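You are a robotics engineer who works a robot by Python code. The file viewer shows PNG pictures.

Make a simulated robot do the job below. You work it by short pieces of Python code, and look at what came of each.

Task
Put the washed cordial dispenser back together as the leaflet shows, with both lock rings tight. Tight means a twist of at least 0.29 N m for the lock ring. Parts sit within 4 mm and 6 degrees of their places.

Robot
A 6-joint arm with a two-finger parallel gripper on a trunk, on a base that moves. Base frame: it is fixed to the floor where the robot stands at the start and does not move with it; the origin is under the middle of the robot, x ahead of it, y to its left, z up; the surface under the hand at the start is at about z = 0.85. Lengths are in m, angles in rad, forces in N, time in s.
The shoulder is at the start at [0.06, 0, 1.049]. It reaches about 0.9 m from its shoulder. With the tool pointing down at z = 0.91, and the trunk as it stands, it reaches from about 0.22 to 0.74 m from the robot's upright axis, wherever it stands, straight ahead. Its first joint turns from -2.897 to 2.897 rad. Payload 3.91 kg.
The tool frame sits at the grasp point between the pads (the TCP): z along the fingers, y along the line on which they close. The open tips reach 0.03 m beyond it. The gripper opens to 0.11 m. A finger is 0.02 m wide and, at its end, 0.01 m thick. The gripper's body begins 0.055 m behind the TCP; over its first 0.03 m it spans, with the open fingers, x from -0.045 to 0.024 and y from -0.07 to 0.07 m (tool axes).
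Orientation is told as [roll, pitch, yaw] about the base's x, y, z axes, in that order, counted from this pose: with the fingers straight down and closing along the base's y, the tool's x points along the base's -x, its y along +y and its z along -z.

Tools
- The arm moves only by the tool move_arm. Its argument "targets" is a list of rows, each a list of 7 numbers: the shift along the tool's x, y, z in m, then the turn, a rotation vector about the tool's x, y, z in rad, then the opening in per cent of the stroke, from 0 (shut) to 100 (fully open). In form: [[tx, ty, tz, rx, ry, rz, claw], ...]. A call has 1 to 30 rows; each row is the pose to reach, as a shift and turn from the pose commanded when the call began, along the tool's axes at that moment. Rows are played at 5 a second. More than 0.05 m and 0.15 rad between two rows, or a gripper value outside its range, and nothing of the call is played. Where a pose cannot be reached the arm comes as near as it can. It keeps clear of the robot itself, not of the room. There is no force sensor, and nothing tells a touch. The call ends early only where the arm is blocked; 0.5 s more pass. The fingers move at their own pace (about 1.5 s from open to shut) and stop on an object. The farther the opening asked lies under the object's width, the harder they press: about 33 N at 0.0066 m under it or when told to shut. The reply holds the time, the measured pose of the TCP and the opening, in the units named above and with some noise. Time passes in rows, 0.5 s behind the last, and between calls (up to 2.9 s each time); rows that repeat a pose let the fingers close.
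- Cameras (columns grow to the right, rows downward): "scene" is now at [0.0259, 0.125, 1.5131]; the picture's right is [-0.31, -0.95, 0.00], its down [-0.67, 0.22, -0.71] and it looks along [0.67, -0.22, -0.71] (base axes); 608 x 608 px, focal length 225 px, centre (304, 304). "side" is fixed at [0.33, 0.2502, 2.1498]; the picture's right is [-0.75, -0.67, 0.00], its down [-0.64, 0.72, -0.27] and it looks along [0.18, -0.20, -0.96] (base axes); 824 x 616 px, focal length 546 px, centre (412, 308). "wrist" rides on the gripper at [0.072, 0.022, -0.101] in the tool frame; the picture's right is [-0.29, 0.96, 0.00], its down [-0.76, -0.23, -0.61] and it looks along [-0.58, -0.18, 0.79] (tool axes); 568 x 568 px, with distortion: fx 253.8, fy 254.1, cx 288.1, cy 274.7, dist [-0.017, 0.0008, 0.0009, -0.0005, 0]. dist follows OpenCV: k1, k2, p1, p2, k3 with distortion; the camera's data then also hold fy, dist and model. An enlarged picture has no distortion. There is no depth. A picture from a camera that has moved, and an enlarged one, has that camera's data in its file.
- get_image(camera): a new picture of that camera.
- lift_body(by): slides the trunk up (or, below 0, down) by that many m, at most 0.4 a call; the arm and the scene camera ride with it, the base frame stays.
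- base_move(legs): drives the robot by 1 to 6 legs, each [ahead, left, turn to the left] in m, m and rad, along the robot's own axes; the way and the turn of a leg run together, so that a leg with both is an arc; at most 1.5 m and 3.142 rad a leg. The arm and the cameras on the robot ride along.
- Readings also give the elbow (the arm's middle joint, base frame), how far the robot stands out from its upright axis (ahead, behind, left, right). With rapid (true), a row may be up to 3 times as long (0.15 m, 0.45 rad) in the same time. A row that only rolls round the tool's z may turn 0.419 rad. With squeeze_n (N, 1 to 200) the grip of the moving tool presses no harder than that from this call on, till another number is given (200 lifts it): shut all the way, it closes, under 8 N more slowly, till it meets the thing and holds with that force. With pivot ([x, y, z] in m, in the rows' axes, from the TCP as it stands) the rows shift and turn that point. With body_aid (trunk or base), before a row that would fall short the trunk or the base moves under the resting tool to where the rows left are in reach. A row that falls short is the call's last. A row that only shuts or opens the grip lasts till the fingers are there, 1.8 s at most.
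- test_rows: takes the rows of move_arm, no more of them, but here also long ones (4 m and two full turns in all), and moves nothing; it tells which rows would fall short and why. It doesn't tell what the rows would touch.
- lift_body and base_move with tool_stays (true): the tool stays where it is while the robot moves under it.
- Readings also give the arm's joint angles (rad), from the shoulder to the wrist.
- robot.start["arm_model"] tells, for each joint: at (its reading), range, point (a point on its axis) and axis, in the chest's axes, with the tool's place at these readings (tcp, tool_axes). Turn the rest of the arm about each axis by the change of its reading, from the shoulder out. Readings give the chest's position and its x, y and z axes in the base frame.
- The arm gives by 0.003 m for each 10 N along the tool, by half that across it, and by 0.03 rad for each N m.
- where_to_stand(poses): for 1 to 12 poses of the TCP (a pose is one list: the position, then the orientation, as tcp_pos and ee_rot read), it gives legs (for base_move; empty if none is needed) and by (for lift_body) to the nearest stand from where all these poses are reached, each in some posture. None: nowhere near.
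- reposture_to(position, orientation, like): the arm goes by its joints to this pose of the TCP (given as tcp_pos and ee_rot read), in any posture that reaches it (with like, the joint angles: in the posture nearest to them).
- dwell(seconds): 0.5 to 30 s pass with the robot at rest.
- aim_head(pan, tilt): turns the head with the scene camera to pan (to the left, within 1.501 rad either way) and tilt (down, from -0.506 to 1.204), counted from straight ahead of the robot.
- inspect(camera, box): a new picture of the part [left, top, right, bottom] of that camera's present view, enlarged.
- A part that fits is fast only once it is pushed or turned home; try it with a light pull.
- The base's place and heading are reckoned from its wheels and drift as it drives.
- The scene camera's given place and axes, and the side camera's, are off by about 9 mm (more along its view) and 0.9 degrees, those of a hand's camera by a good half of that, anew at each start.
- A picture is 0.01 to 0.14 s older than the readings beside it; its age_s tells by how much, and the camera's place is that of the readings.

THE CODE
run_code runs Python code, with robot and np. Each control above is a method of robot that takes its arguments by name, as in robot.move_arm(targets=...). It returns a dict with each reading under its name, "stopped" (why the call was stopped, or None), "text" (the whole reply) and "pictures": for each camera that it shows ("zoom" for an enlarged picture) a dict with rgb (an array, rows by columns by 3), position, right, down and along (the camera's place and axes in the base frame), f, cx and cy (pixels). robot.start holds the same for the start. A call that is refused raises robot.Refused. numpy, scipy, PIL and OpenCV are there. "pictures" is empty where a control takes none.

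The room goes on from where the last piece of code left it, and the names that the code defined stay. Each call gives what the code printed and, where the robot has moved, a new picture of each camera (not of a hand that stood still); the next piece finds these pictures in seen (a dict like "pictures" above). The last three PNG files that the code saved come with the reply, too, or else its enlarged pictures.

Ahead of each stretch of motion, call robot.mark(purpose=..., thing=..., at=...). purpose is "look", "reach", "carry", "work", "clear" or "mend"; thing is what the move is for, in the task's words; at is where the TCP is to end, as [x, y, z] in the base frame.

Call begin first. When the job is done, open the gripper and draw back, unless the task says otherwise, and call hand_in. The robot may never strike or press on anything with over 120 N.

Request:
begin()

```text
The code runs in /workdir/runs/start0.
time_s: 0.0
tcp_pos: [0.2995, -0.1766, 1.2012]
ee_rot: [-0.001, -0.002, 0.0]
opening: 0.11
joint angles: [0.635, -0.026, 0.0, 1.525, 0.0, 1.642, -0.635]
elbow: [0.0285, 0.0207, 1.4091]
trunk travel left (down, up): [-0.489, 0.101]
robot x, y, heading: [0.0018, 0.0004, -0.001]
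stands out: [0.354, 0.296, 0.296, 0.296]
chest position: [-0.0001, -0.0011, 1.048]
chest axes: [[1.0, 0.0, 0.0], [0.0, 1.0, -0.0002], [0.0, 0.0002, 1.0]]
head pan, tilt: [-0.316, 0.785]
at 0 s; pictures: scene, wrist, side
```

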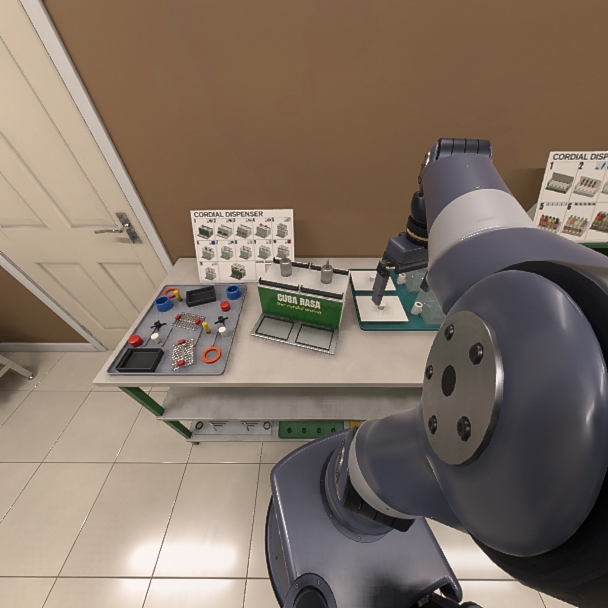

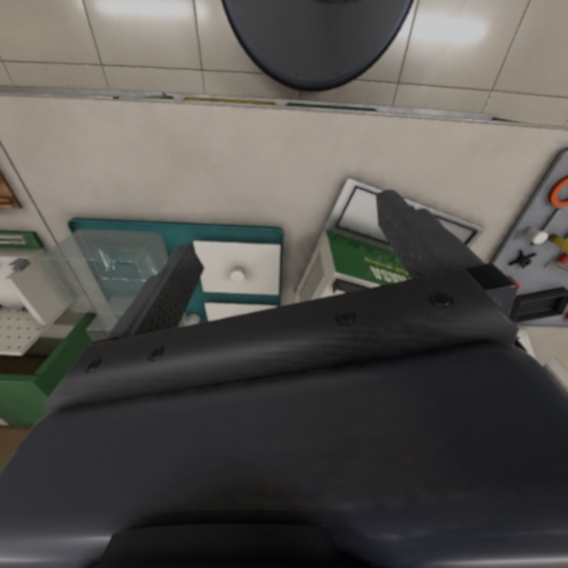

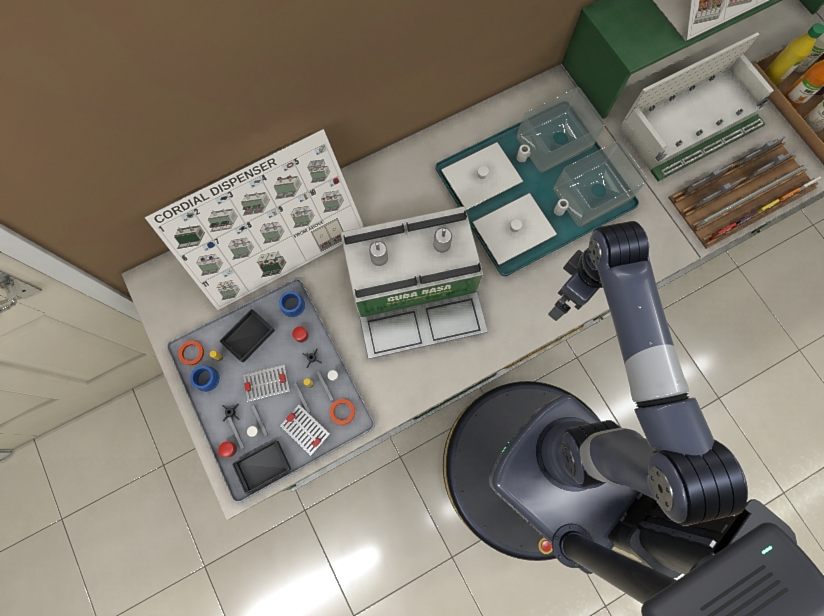

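```python
from PIL import Image
import os
print(robot.start.keys())
print(robot.start['arm_model'])
r=robot.inspect(camera='side',box=[140,120,370,320])
print(r['text'])
print({k:v for k,v in r['pictures']['zoom'].items() if k!='rgb'}, r['pictures']['zoom']['rgb'].shape)
r=robot.inspect(camera='scene',box=[185,195,300,295])
print({k:v for k,v in r['pictures']['zoom'].items() if k!='rgb'}, r['pictures']['zoom']['rgb'].shape)
```

```text
dict_keys(['stopped', 'text', 'time_s', 'tcp_pos', 'ee_rot', 'opening', 'joint angles', 'elbow', 'trunk travel left (down, up)', 'robot x, y, heading', 'stands out', 'chest position', 'chest axes', 'head pan, tilt', 'pictures', 'arm_model'])
{'at': [0.6346, -0.02548, 0.0, 1.52524, 0.0, 1.64183, -0.63443], 'range': [[-2.86234, 2.86234], [-1.46608, 2.05949], [0.0, 0.0], [0.03491, 2.6529], [-2.86234, 2.86234], [-2.00713, 2.00713], [-3.00197, 3.00197]], 'point': [[0.06, -0.0002, -0.1655], [0.06, -0.0002, 0.0002], [0.0577, 0.0014, 0.1093], [0.0284, 0.023, 0.3633], [0.1164, -0.0419, 0.341], [0.3, -0.177, 0.3572], [0.3, -0.177, 0.2872]], 'axis': [[0.0, 0.0002, -1.0], [0.5928, 0.8054, 0.0002], [0.0, 0.0, 0.0], [0.5928, 0.8054, 0.0002], [0.8033, -0.5913, 0.0708], [0.5928, 0.8053, 0.0001], [-0.0001, 0.0002, -1.0]], 'slides': [False, False, False, False, False, False, False], 'tcp': [0.3, -0.1769, 0.1522], 'tool_axes': [[-1.0, 0.0, 0.0001], [0.0, 1.0, 0.0002], [-0.0001, 0.0002, -1.0]]}
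3.08 times; it has an f, cx and cy of its own
{'position': array([0.33  , 0.2502, 2.1498]), 'right': array([-0.7454, -0.6666,  0.    ]), 'down': array([-0.6424,  0.7183, -0.2671]), 'along': array([ 0.1781, -0.1991, -0.9637]), 'f': 1680.3, 'cx': 895.6, 'cy': 579.0, 'age_s': 0.106} (616, 824, 3)
{'position': array([0.0259, 0.125 , 1.5131]), 'right': array([-3.111e-01, -9.504e-01,  2.000e-04]), 'down': array([-0.6715,  0.2197, -0.7077]), 'along': array([ 0.6725, -0.2203, -0.7065]), 'f': 1188.9, 'cx': 629.1, 'cy': 615.9, 'age_s': 0.11} (608, 608, 3)
at 0 s; pictures: 002_zoom.png, 003_zoom.png
```

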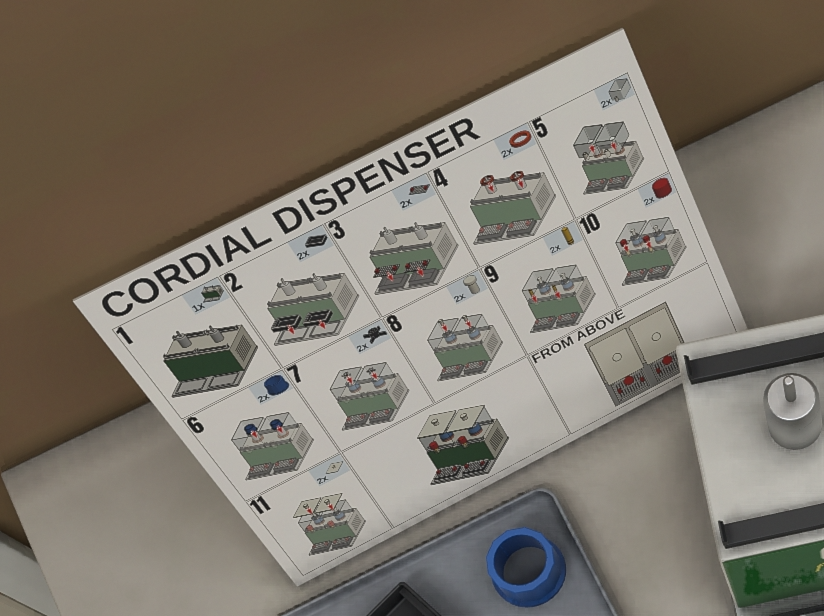

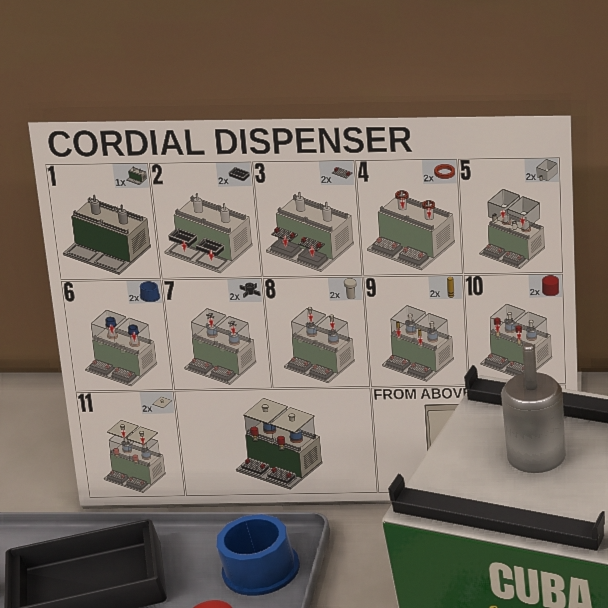

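```python
import cv2
def zoom(cam,box,name=None,up=1):
    r=robot.inspect(camera=cam,box=list(box))
    p=r['pictures']['zoom']
    if name:
        im=Image.fromarray(p['rgb'])
        if up!=1: im=im.resize((int(im.width*up),int(im.height*up)),Image.LANCZOS)
        im.save(name)
    return p
a=zoom('side',[155,190,265,275],'a.png',1.6)
b=zoom('side',[235,135,345,220],'b.png',1.6)
c=zoom('side',[195,215,350,310],'c.png',1.6)
```

```text
at 0 s; pictures: a.png, b.png, c.png
```

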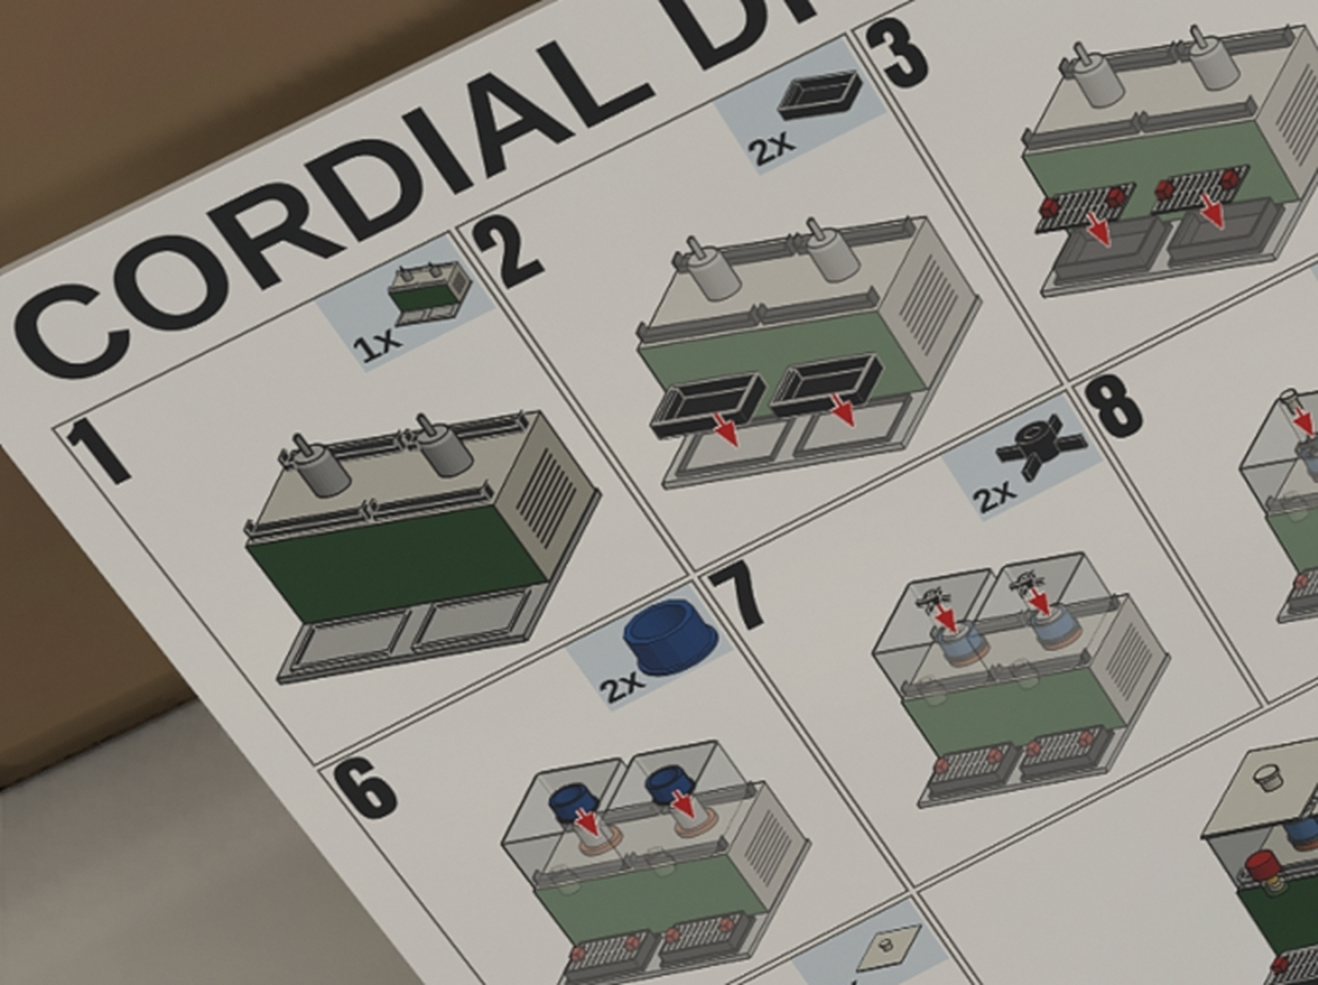

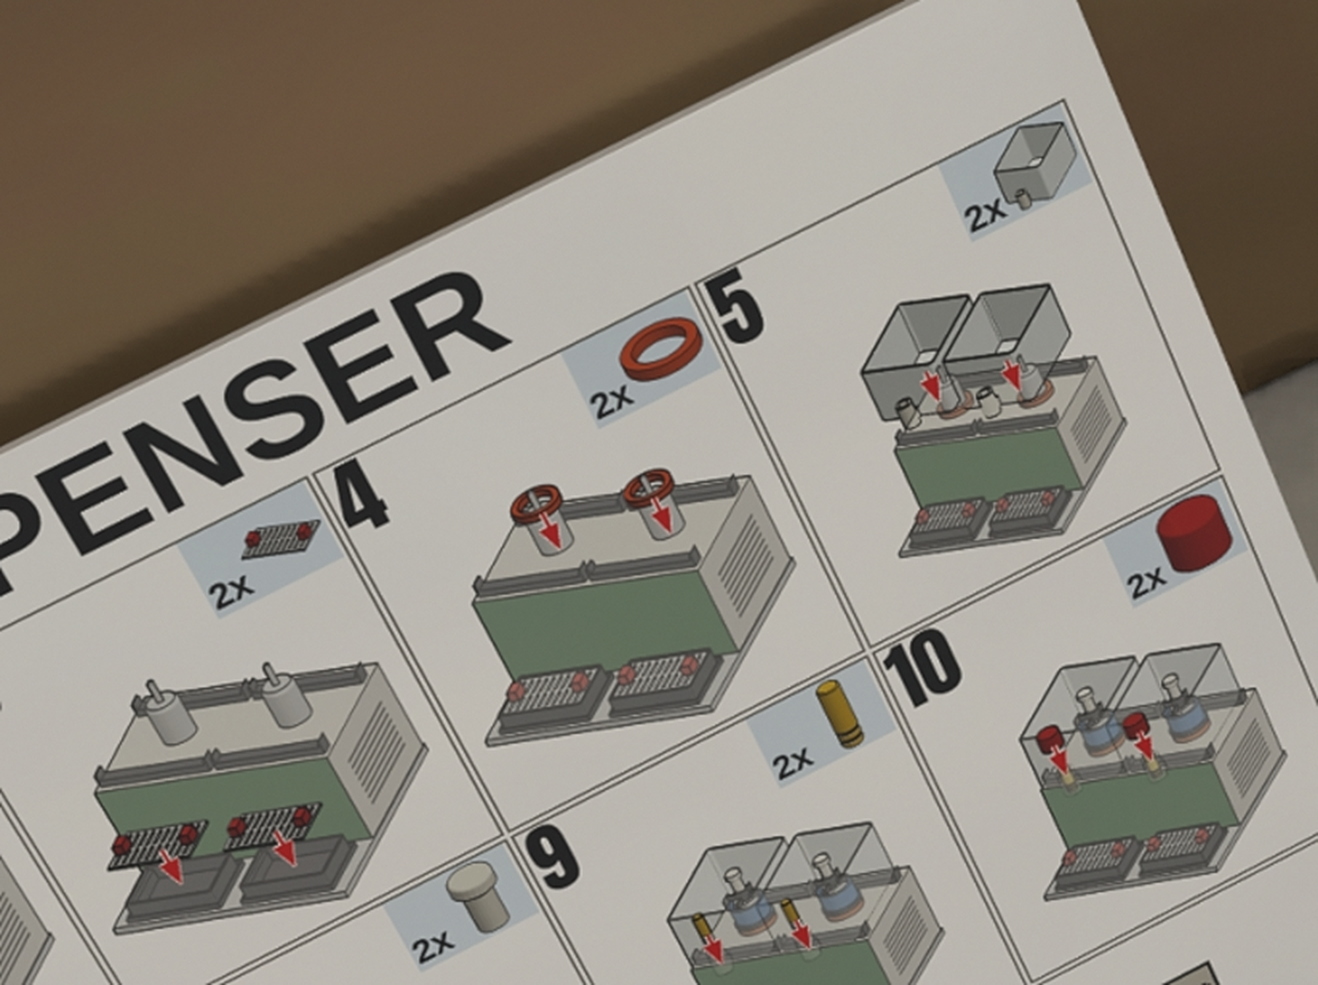

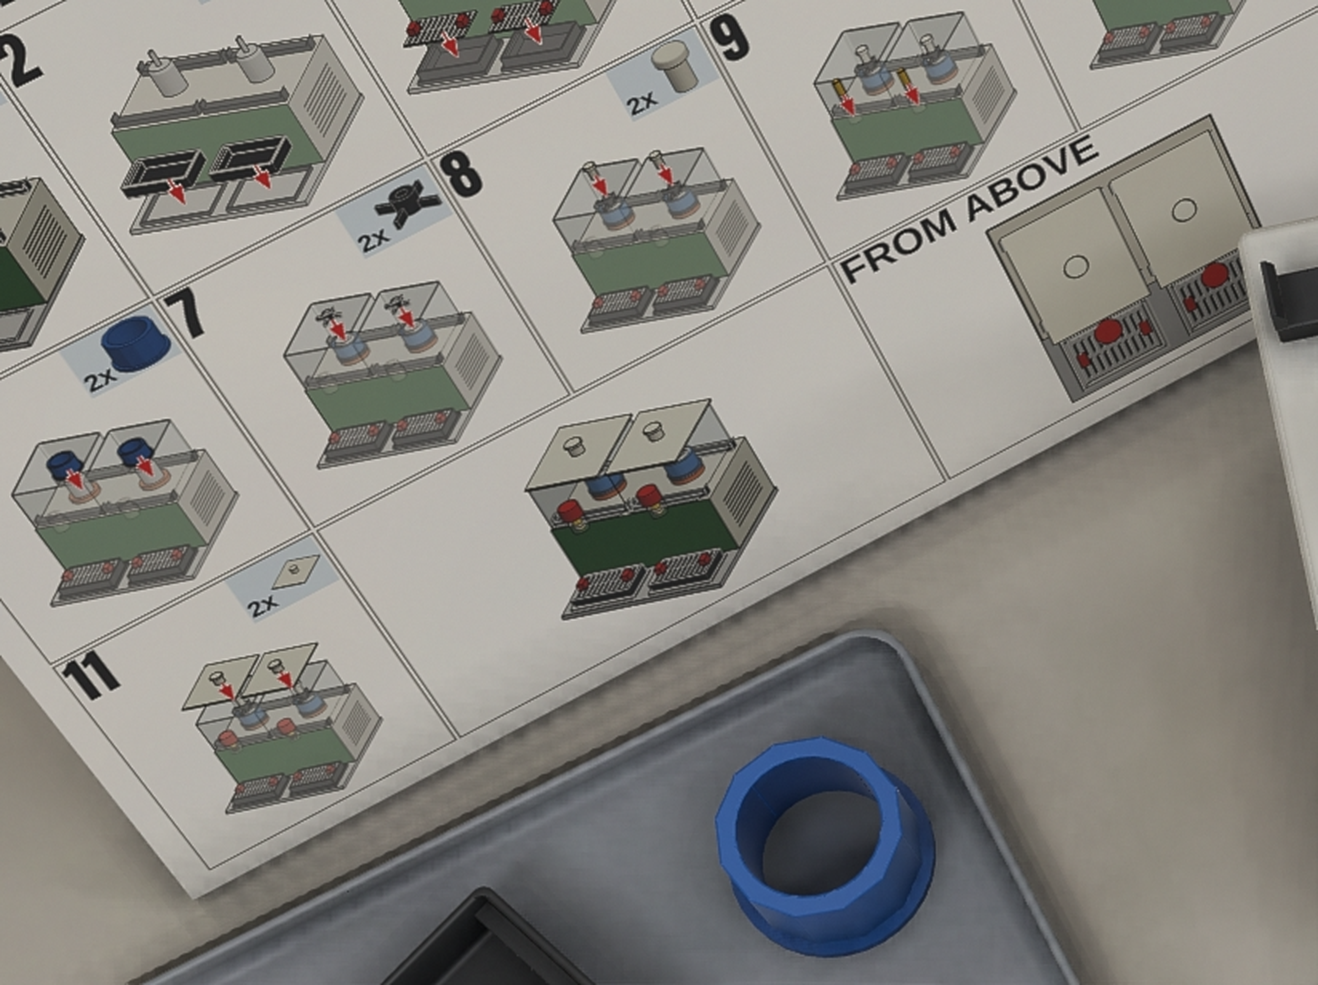

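```python
a=zoom('side',[160,275,340,410],'a.png',1.6)
b=zoom('side',[195,365,385,507],'b.png',1.6)
c=zoom('side',[430,80,650,280],'c.png',1.6)
```

```text
at 0 s; pictures: a.png, b.png, c.png
```

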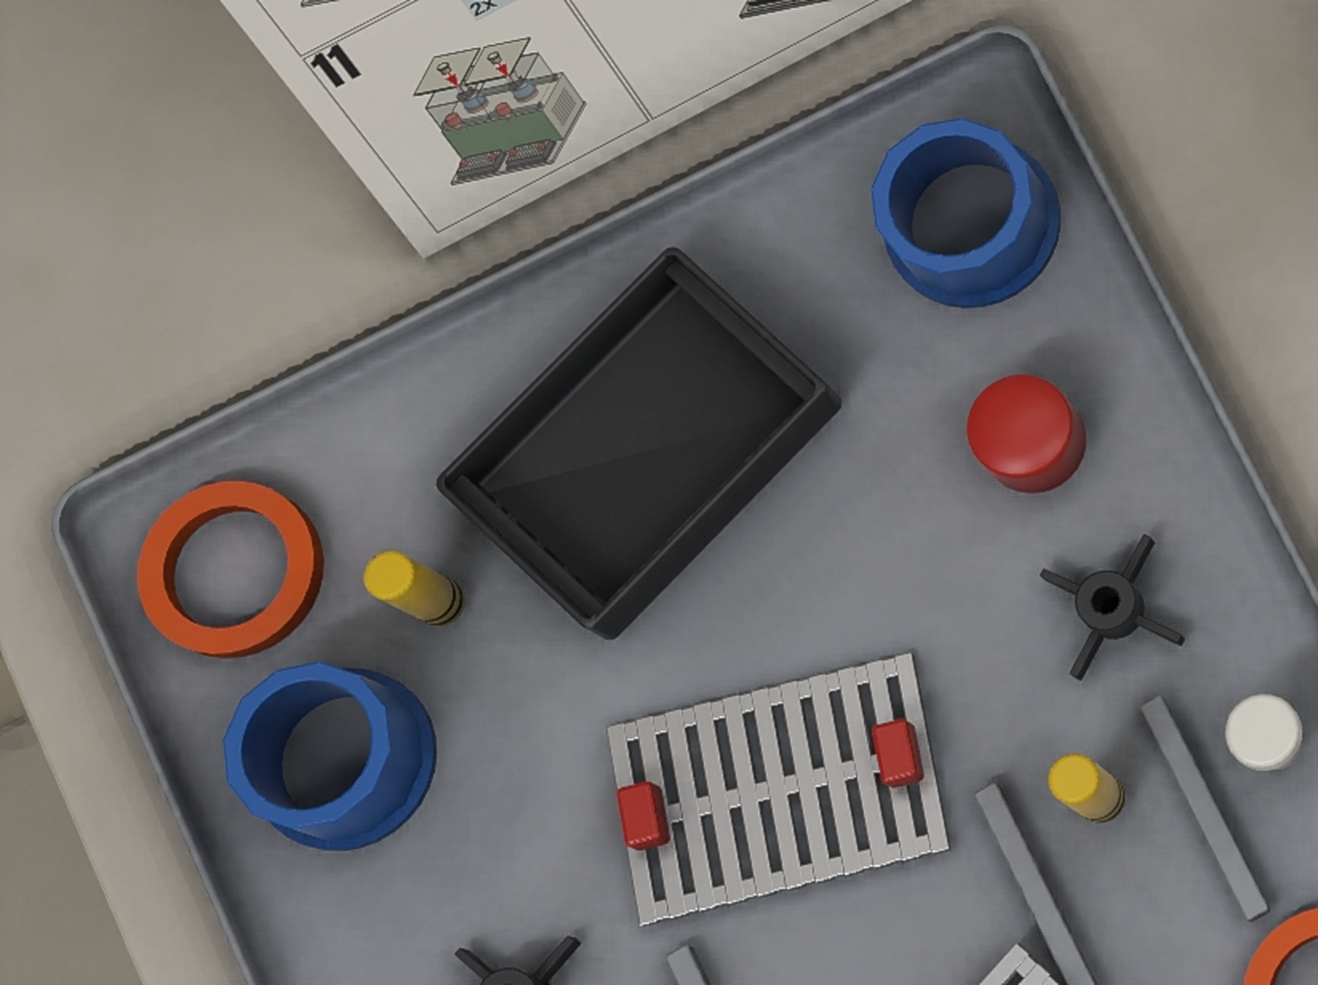

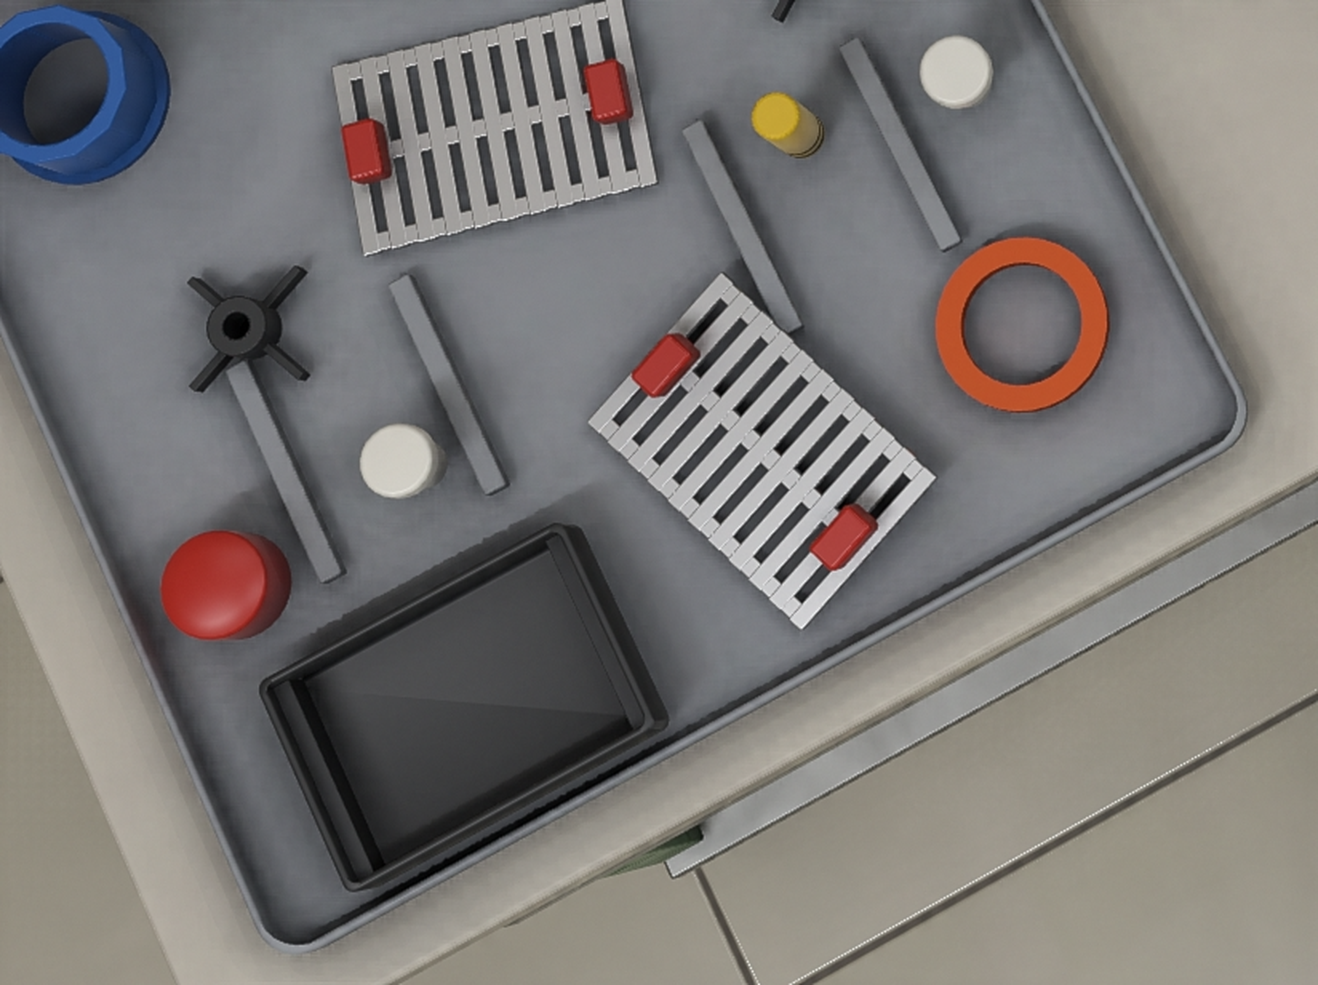

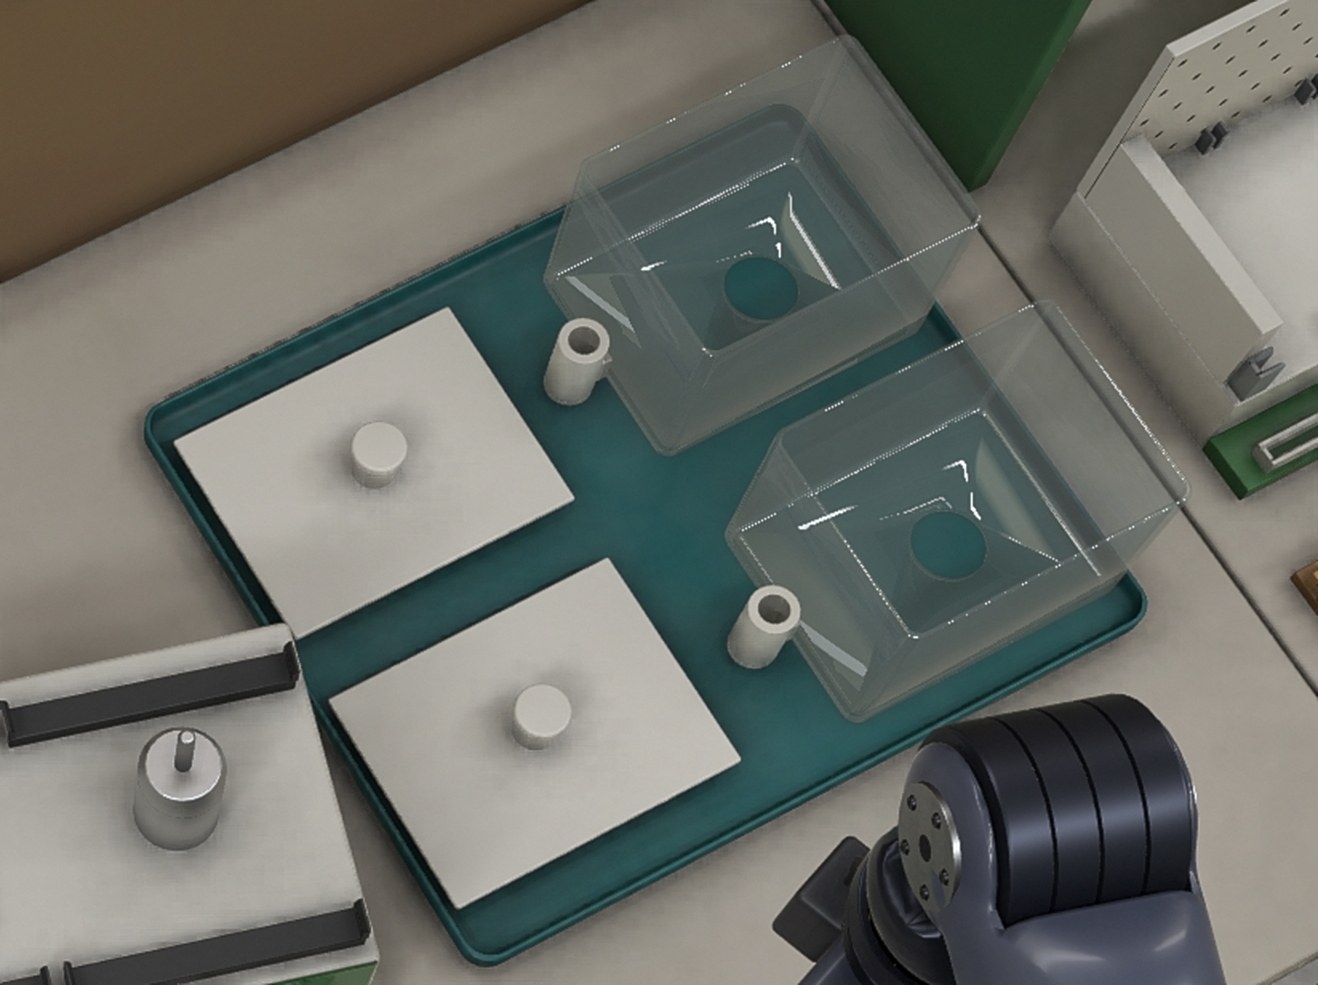

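```python
a=zoom('side',[320,195,510,365],'a.png',1.6)
b=zoom('scene',[105,260,250,400],'b.png',1.8)
c=zoom('scene',[245,245,360,360],'c.png',1.8)
```

```text
at 0 s; pictures: a.png, b.png, c.png
```

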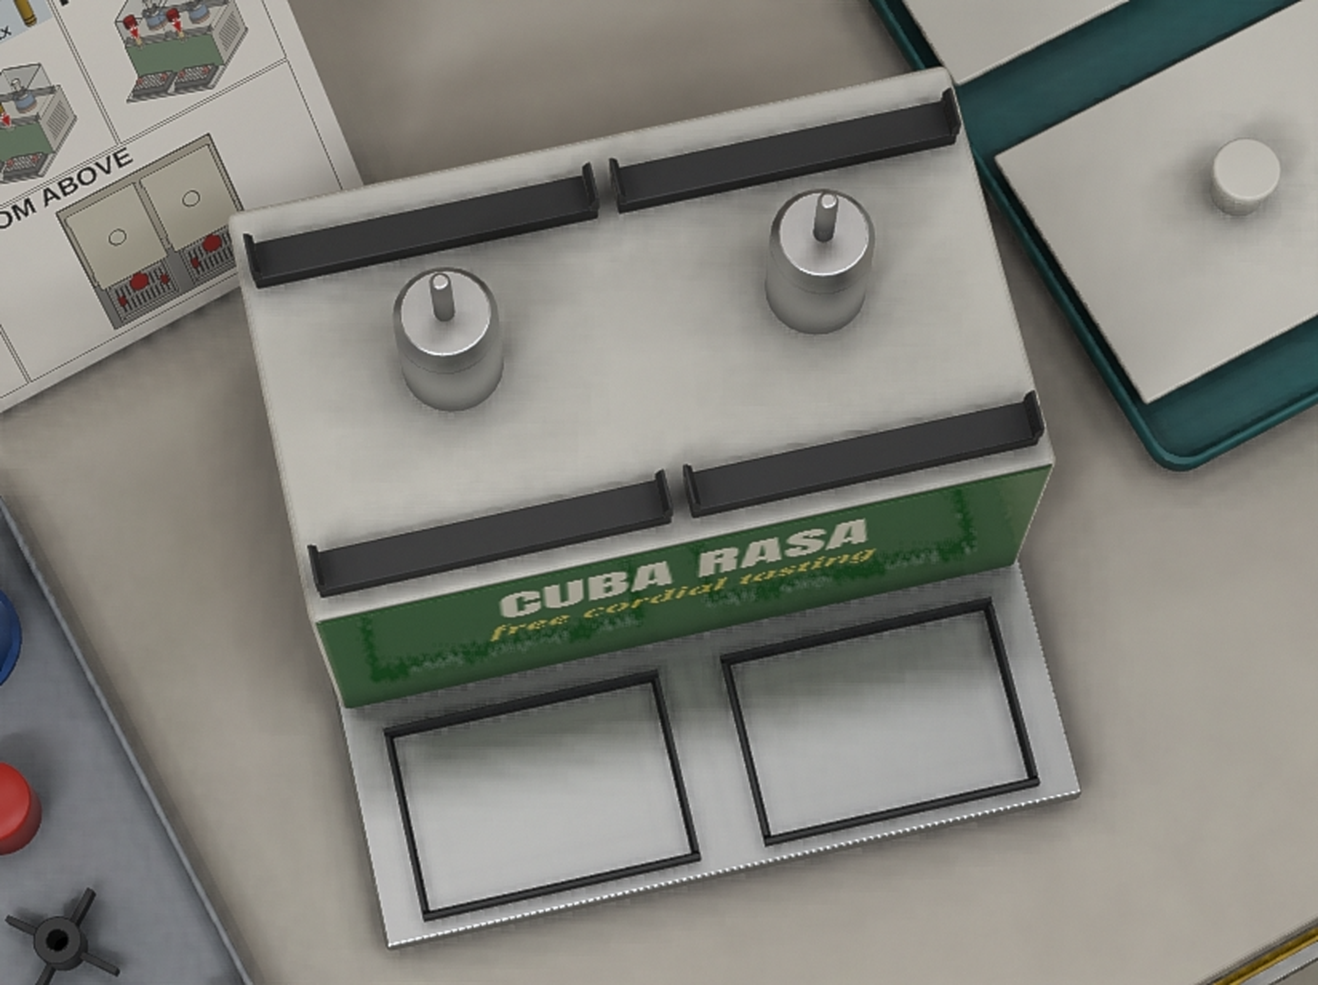

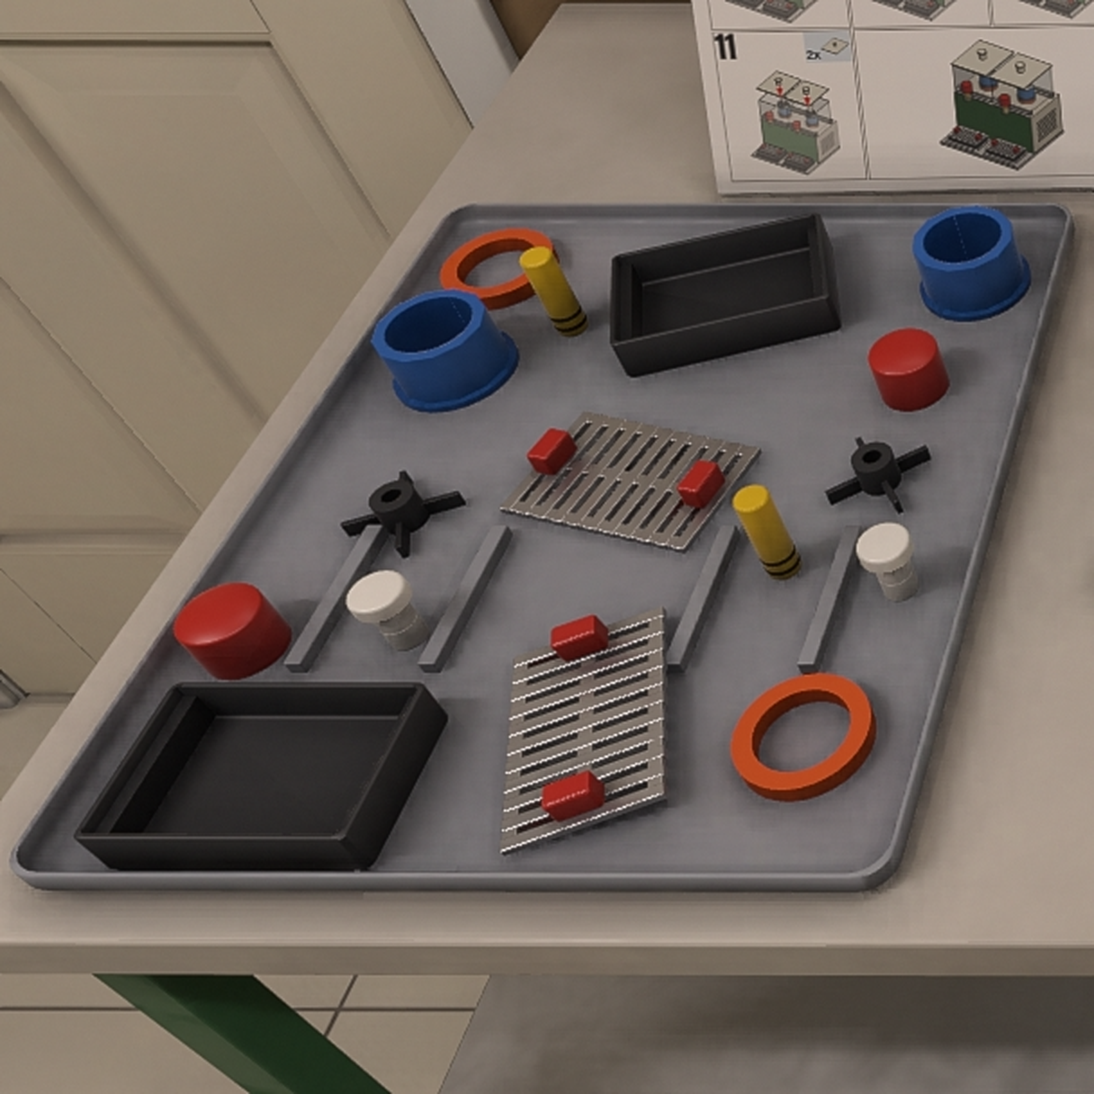

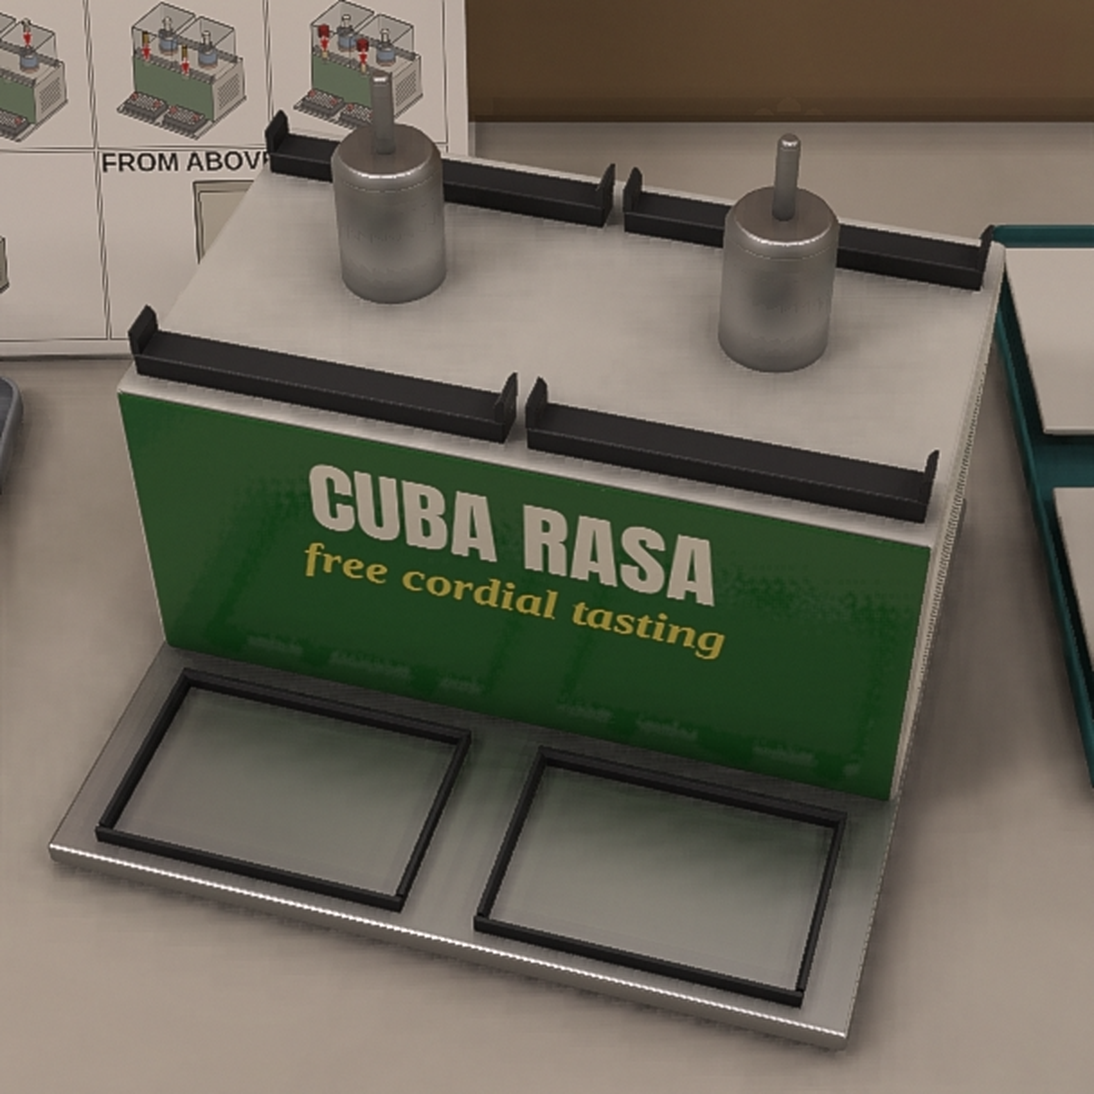

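```python
from scipy.spatial.transform import Rotation as Rot
from scipy.optimize import least_squares
np.set_printoptions(precision=4,suppress=True,linewidth=160)
S0=robot.start['pictures']
for k in S0: print(k,{a:b for a,b in S0[k].items() if a!='rgb'})
def ray(p,u,v):
    d=p['along']+p['right']*(u-p['cx'])/p['f']+p['down']*(v-p['cy'])/p['f']
    return p['position'],d/np.linalg.norm(d)
def onz(p,u,v,z):
    o,d=ray(p,u,v); return o+d*(z-o[2])/d[2]
def tri(rays):
    A=np.zeros((3,3));b=np.zeros(3)
    for o,d in rays:
        M=np.eye(3)-np.outer(d,d);A+=M;b+=M@o
    x=np.linalg.solve(A,b)
    return x,[np.linalg.norm(np.cross(x-o,d)) for o,d in rays]
sd=S0['side']
for n,(u,v,z) in dict(ring1=(190,352,.86),blue1=(204,378,.88),blue2=(291,303,.88),tray1=(247,335,.87),tray2=(261,467,.87),red1=(227,449,.88),ring2=(342,411,.86),grate1=(266,383,.86),grate2=(305,430,.86),postL=(378,250,1.05),postR=(443,238,1.05),frameL=(394,332,.86),frameR=(451,319,.86),lid1=(483,171,.88),lid2=(516,226,.88),bowl1=(560,138,.86),bowl2=(598,189,.86),tabFL=(227,518,.85),tabBL=(122,273,.85),tabBR=(563,65,.85),tabFR=(699,258,.85)).items():
    P=onz(sd,u,v,z); print(n,P,np.hypot(*P[:2]))
```

```text
scene {'position': array([0.0259, 0.125 , 1.5131]), 'right': array([-0.3111, -0.9504,  0.0002]), 'down': array([-0.6715,  0.2197, -0.7077]), 'along': array([ 0.6725, -0.2203, -0.7065]), 'f': 224.9, 'cx': 304.0, 'cy': 304.0, 'age_s': 0.11}
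wrist {'position': array([ 0.2274, -0.1548,  1.3021]), 'right': array([ 0.2905,  0.9569, -0.0011]), 'down': array([ 0.7599, -0.23  ,  0.6079]), 'along': array([ 0.5815, -0.1774, -0.794 ]), 'f': 253.8, 'cx': 288.1, 'cy': 274.7, 'fy': 254.1, 'dist': array([-0.017 ,  0.0008,  0.0009, -0.0005,  0.    ]), 'model': 'radial', 'age_s': 0.113}
side {'position': array([0.33  , 0.2502, 2.1498]), 'right': array([-0.7454, -0.6666,  0.    ]), 'down': array([-0.6424,  0.7183, -0.2671]), 'along': array([ 0.1781, -0.1991, -0.9637]), 'f': 545.6, 'cx': 412.0, 'cy': 308.0, 'age_s': 0.106}
ring1 [0.8924 0.4205 0.86  ] 0.9864812730414066
blue1 [0.8133 0.4375 0.88  ] 0.9235095577255098
blue2 [0.7914 0.1738 0.88  ] 0.8102725099878387
tray1 [0.817 0.3   0.87 ] 0.8703352467791151
tray2 [0.5723 0.4895 0.87  ] 0.7530553847250603
red1 [0.6556 0.5116 0.88  ] 0.831584903658635
ring2 [0.5239 0.2782 0.86  ] 0.5931939361916208
grate1 [0.7029 0.3508 0.86  ] 0.7855975870781823
grate2 [0.5577 0.3665 0.86  ] 0.6672848393446998
postL [ 0.6743 -0.0249  1.05  ] 0.6748017680572221
postR [ 0.5882 -0.1393  1.05  ] 0.6044205654515805
frameL [0.5606 0.0578 0.86  ] 0.5636181336116078
frameR [ 0.4789 -0.0589  0.86  ] 0.48250114023674484
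lid1 [ 0.6733 -0.41    0.88  ] 0.7883265815708104
lid2 [ 0.5123 -0.3467  0.88  ] 0.6185417839475665
bowl1 [ 0.5879 -0.6342  0.86  ] 0.864785793205363
bowl2 [ 0.4213 -0.5803  0.86  ] 0.717116519385144
tabFL [0.5537 0.62   0.85  ] 0.8312625799393835
tabBL [1.1752 0.4001 0.85  ] 1.241429148780341
tabBR [ 0.7269 -0.8323  0.85  ] 1.1049961243982866
tabFR [ 0.1153 -0.6017  0.85  ] 0.6126523594982426
at 0 s; pictures: none, as the robot has not moved
```

```python
import time
for i in range(4):
    t=time.time();r=robot.get_image(camera='wrist');print(time.time()-t,{k:v for k,v in r.items() if k not in('pictures','text')});print({a:b for a,b in r['pictures']['wrist'].items() if a!='rgb'})
print(r['text'])
t=time.time()
a=zoom('wrist',[100,150,500,550],'a.png',1.6);print(time.time()-t,{k:v for k,v in a.items() if k!='rgb'})
b=zoom('scene',[350,190,470,310],'b.png',1.6)
c=zoom('side',[520,215,657,330],'c.png',1.2)
```

```text
1.0641913414001465 {'stopped': None, 'taken': ''}
{'position': array([ 0.2274, -0.1548,  1.3021]), 'right': array([ 0.2905,  0.9569, -0.0011]), 'down': array([ 0.7599, -0.23  ,  0.6079]), 'along': array([ 0.5815, -0.1774, -0.794 ]), 'f': 253.8, 'cx': 288.1, 'cy': 274.7, 'fy': 254.1, 'dist': array([-0.017 ,  0.0008,  0.0009, -0.0005,  0.    ]), 'model': 'radial', 'age_s': 0.113}
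0.8584623336791992 {'stopped': None, 'taken': ''}
{'position': array([ 0.2274, -0.1548,  1.3021]), 'right': array([ 0.2905,  0.9569, -0.0011]), 'down': array([ 0.7599, -0.23  ,  0.6079]), 'along': array([ 0.5815, -0.1774, -0.794 ]), 'f': 253.8, 'cx': 288.1, 'cy': 274.7, 'fy': 254.1, 'dist': array([-0.017 ,  0.0008,  0.0009, -0.0005,  0.    ]), 'model': 'radial', 'age_s': 0.113}
0.4154856204986572 {'stopped': None, 'taken': ''}
{'position': array([ 0.2274, -0.1548,  1.3021]), 'right': array([ 0.2905,  0.9569, -0.0011]), 'down': array([ 0.7599, -0.23  ,  0.6079]), 'along': array([ 0.5815, -0.1774, -0.794 ]), 'f': 253.8, 'cx': 288.1, 'cy': 274.7, 'fy': 254.1, 'dist': array([-0.017 ,  0.0008,  0.0009, -0.0005,  0.    ]), 'model': 'radial', 'age_s': 0.113}
0.37555861473083496 {'stopped': None, 'taken': ''}
{'position': array([ 0.2274, -0.1548,  1.3021]), 'right': array([ 0.2905,  0.9569, -0.0011]), 'down': array([ 0.7599, -0.23  ,  0.6079]), 'along': array([ 0.5815, -0.1774, -0.794 ]), 'f': 253.8, 'cx': 288.1, 'cy': 274.7, 'fy': 254.1, 'dist': array([-0.017 ,  0.0008,  0.0009, -0.0005,  0.    ]), 'model': 'radial', 'age_s': 0.113}
taken
1.273360252380371 {'position': array([ 0.2274, -0.1548,  1.3021]), 'right': array([ 0.2905,  0.9569, -0.0011]), 'down': array([ 0.7599, -0.23  ,  0.6079]), 'along': array([ 0.5815, -0.1774, -0.794 ]), 'f': 350.5, 'cx': 266.1, 'cy': 176.3, 'age_s': 0.113}
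at 0 s; pictures: a.png, b.png, c.png
```

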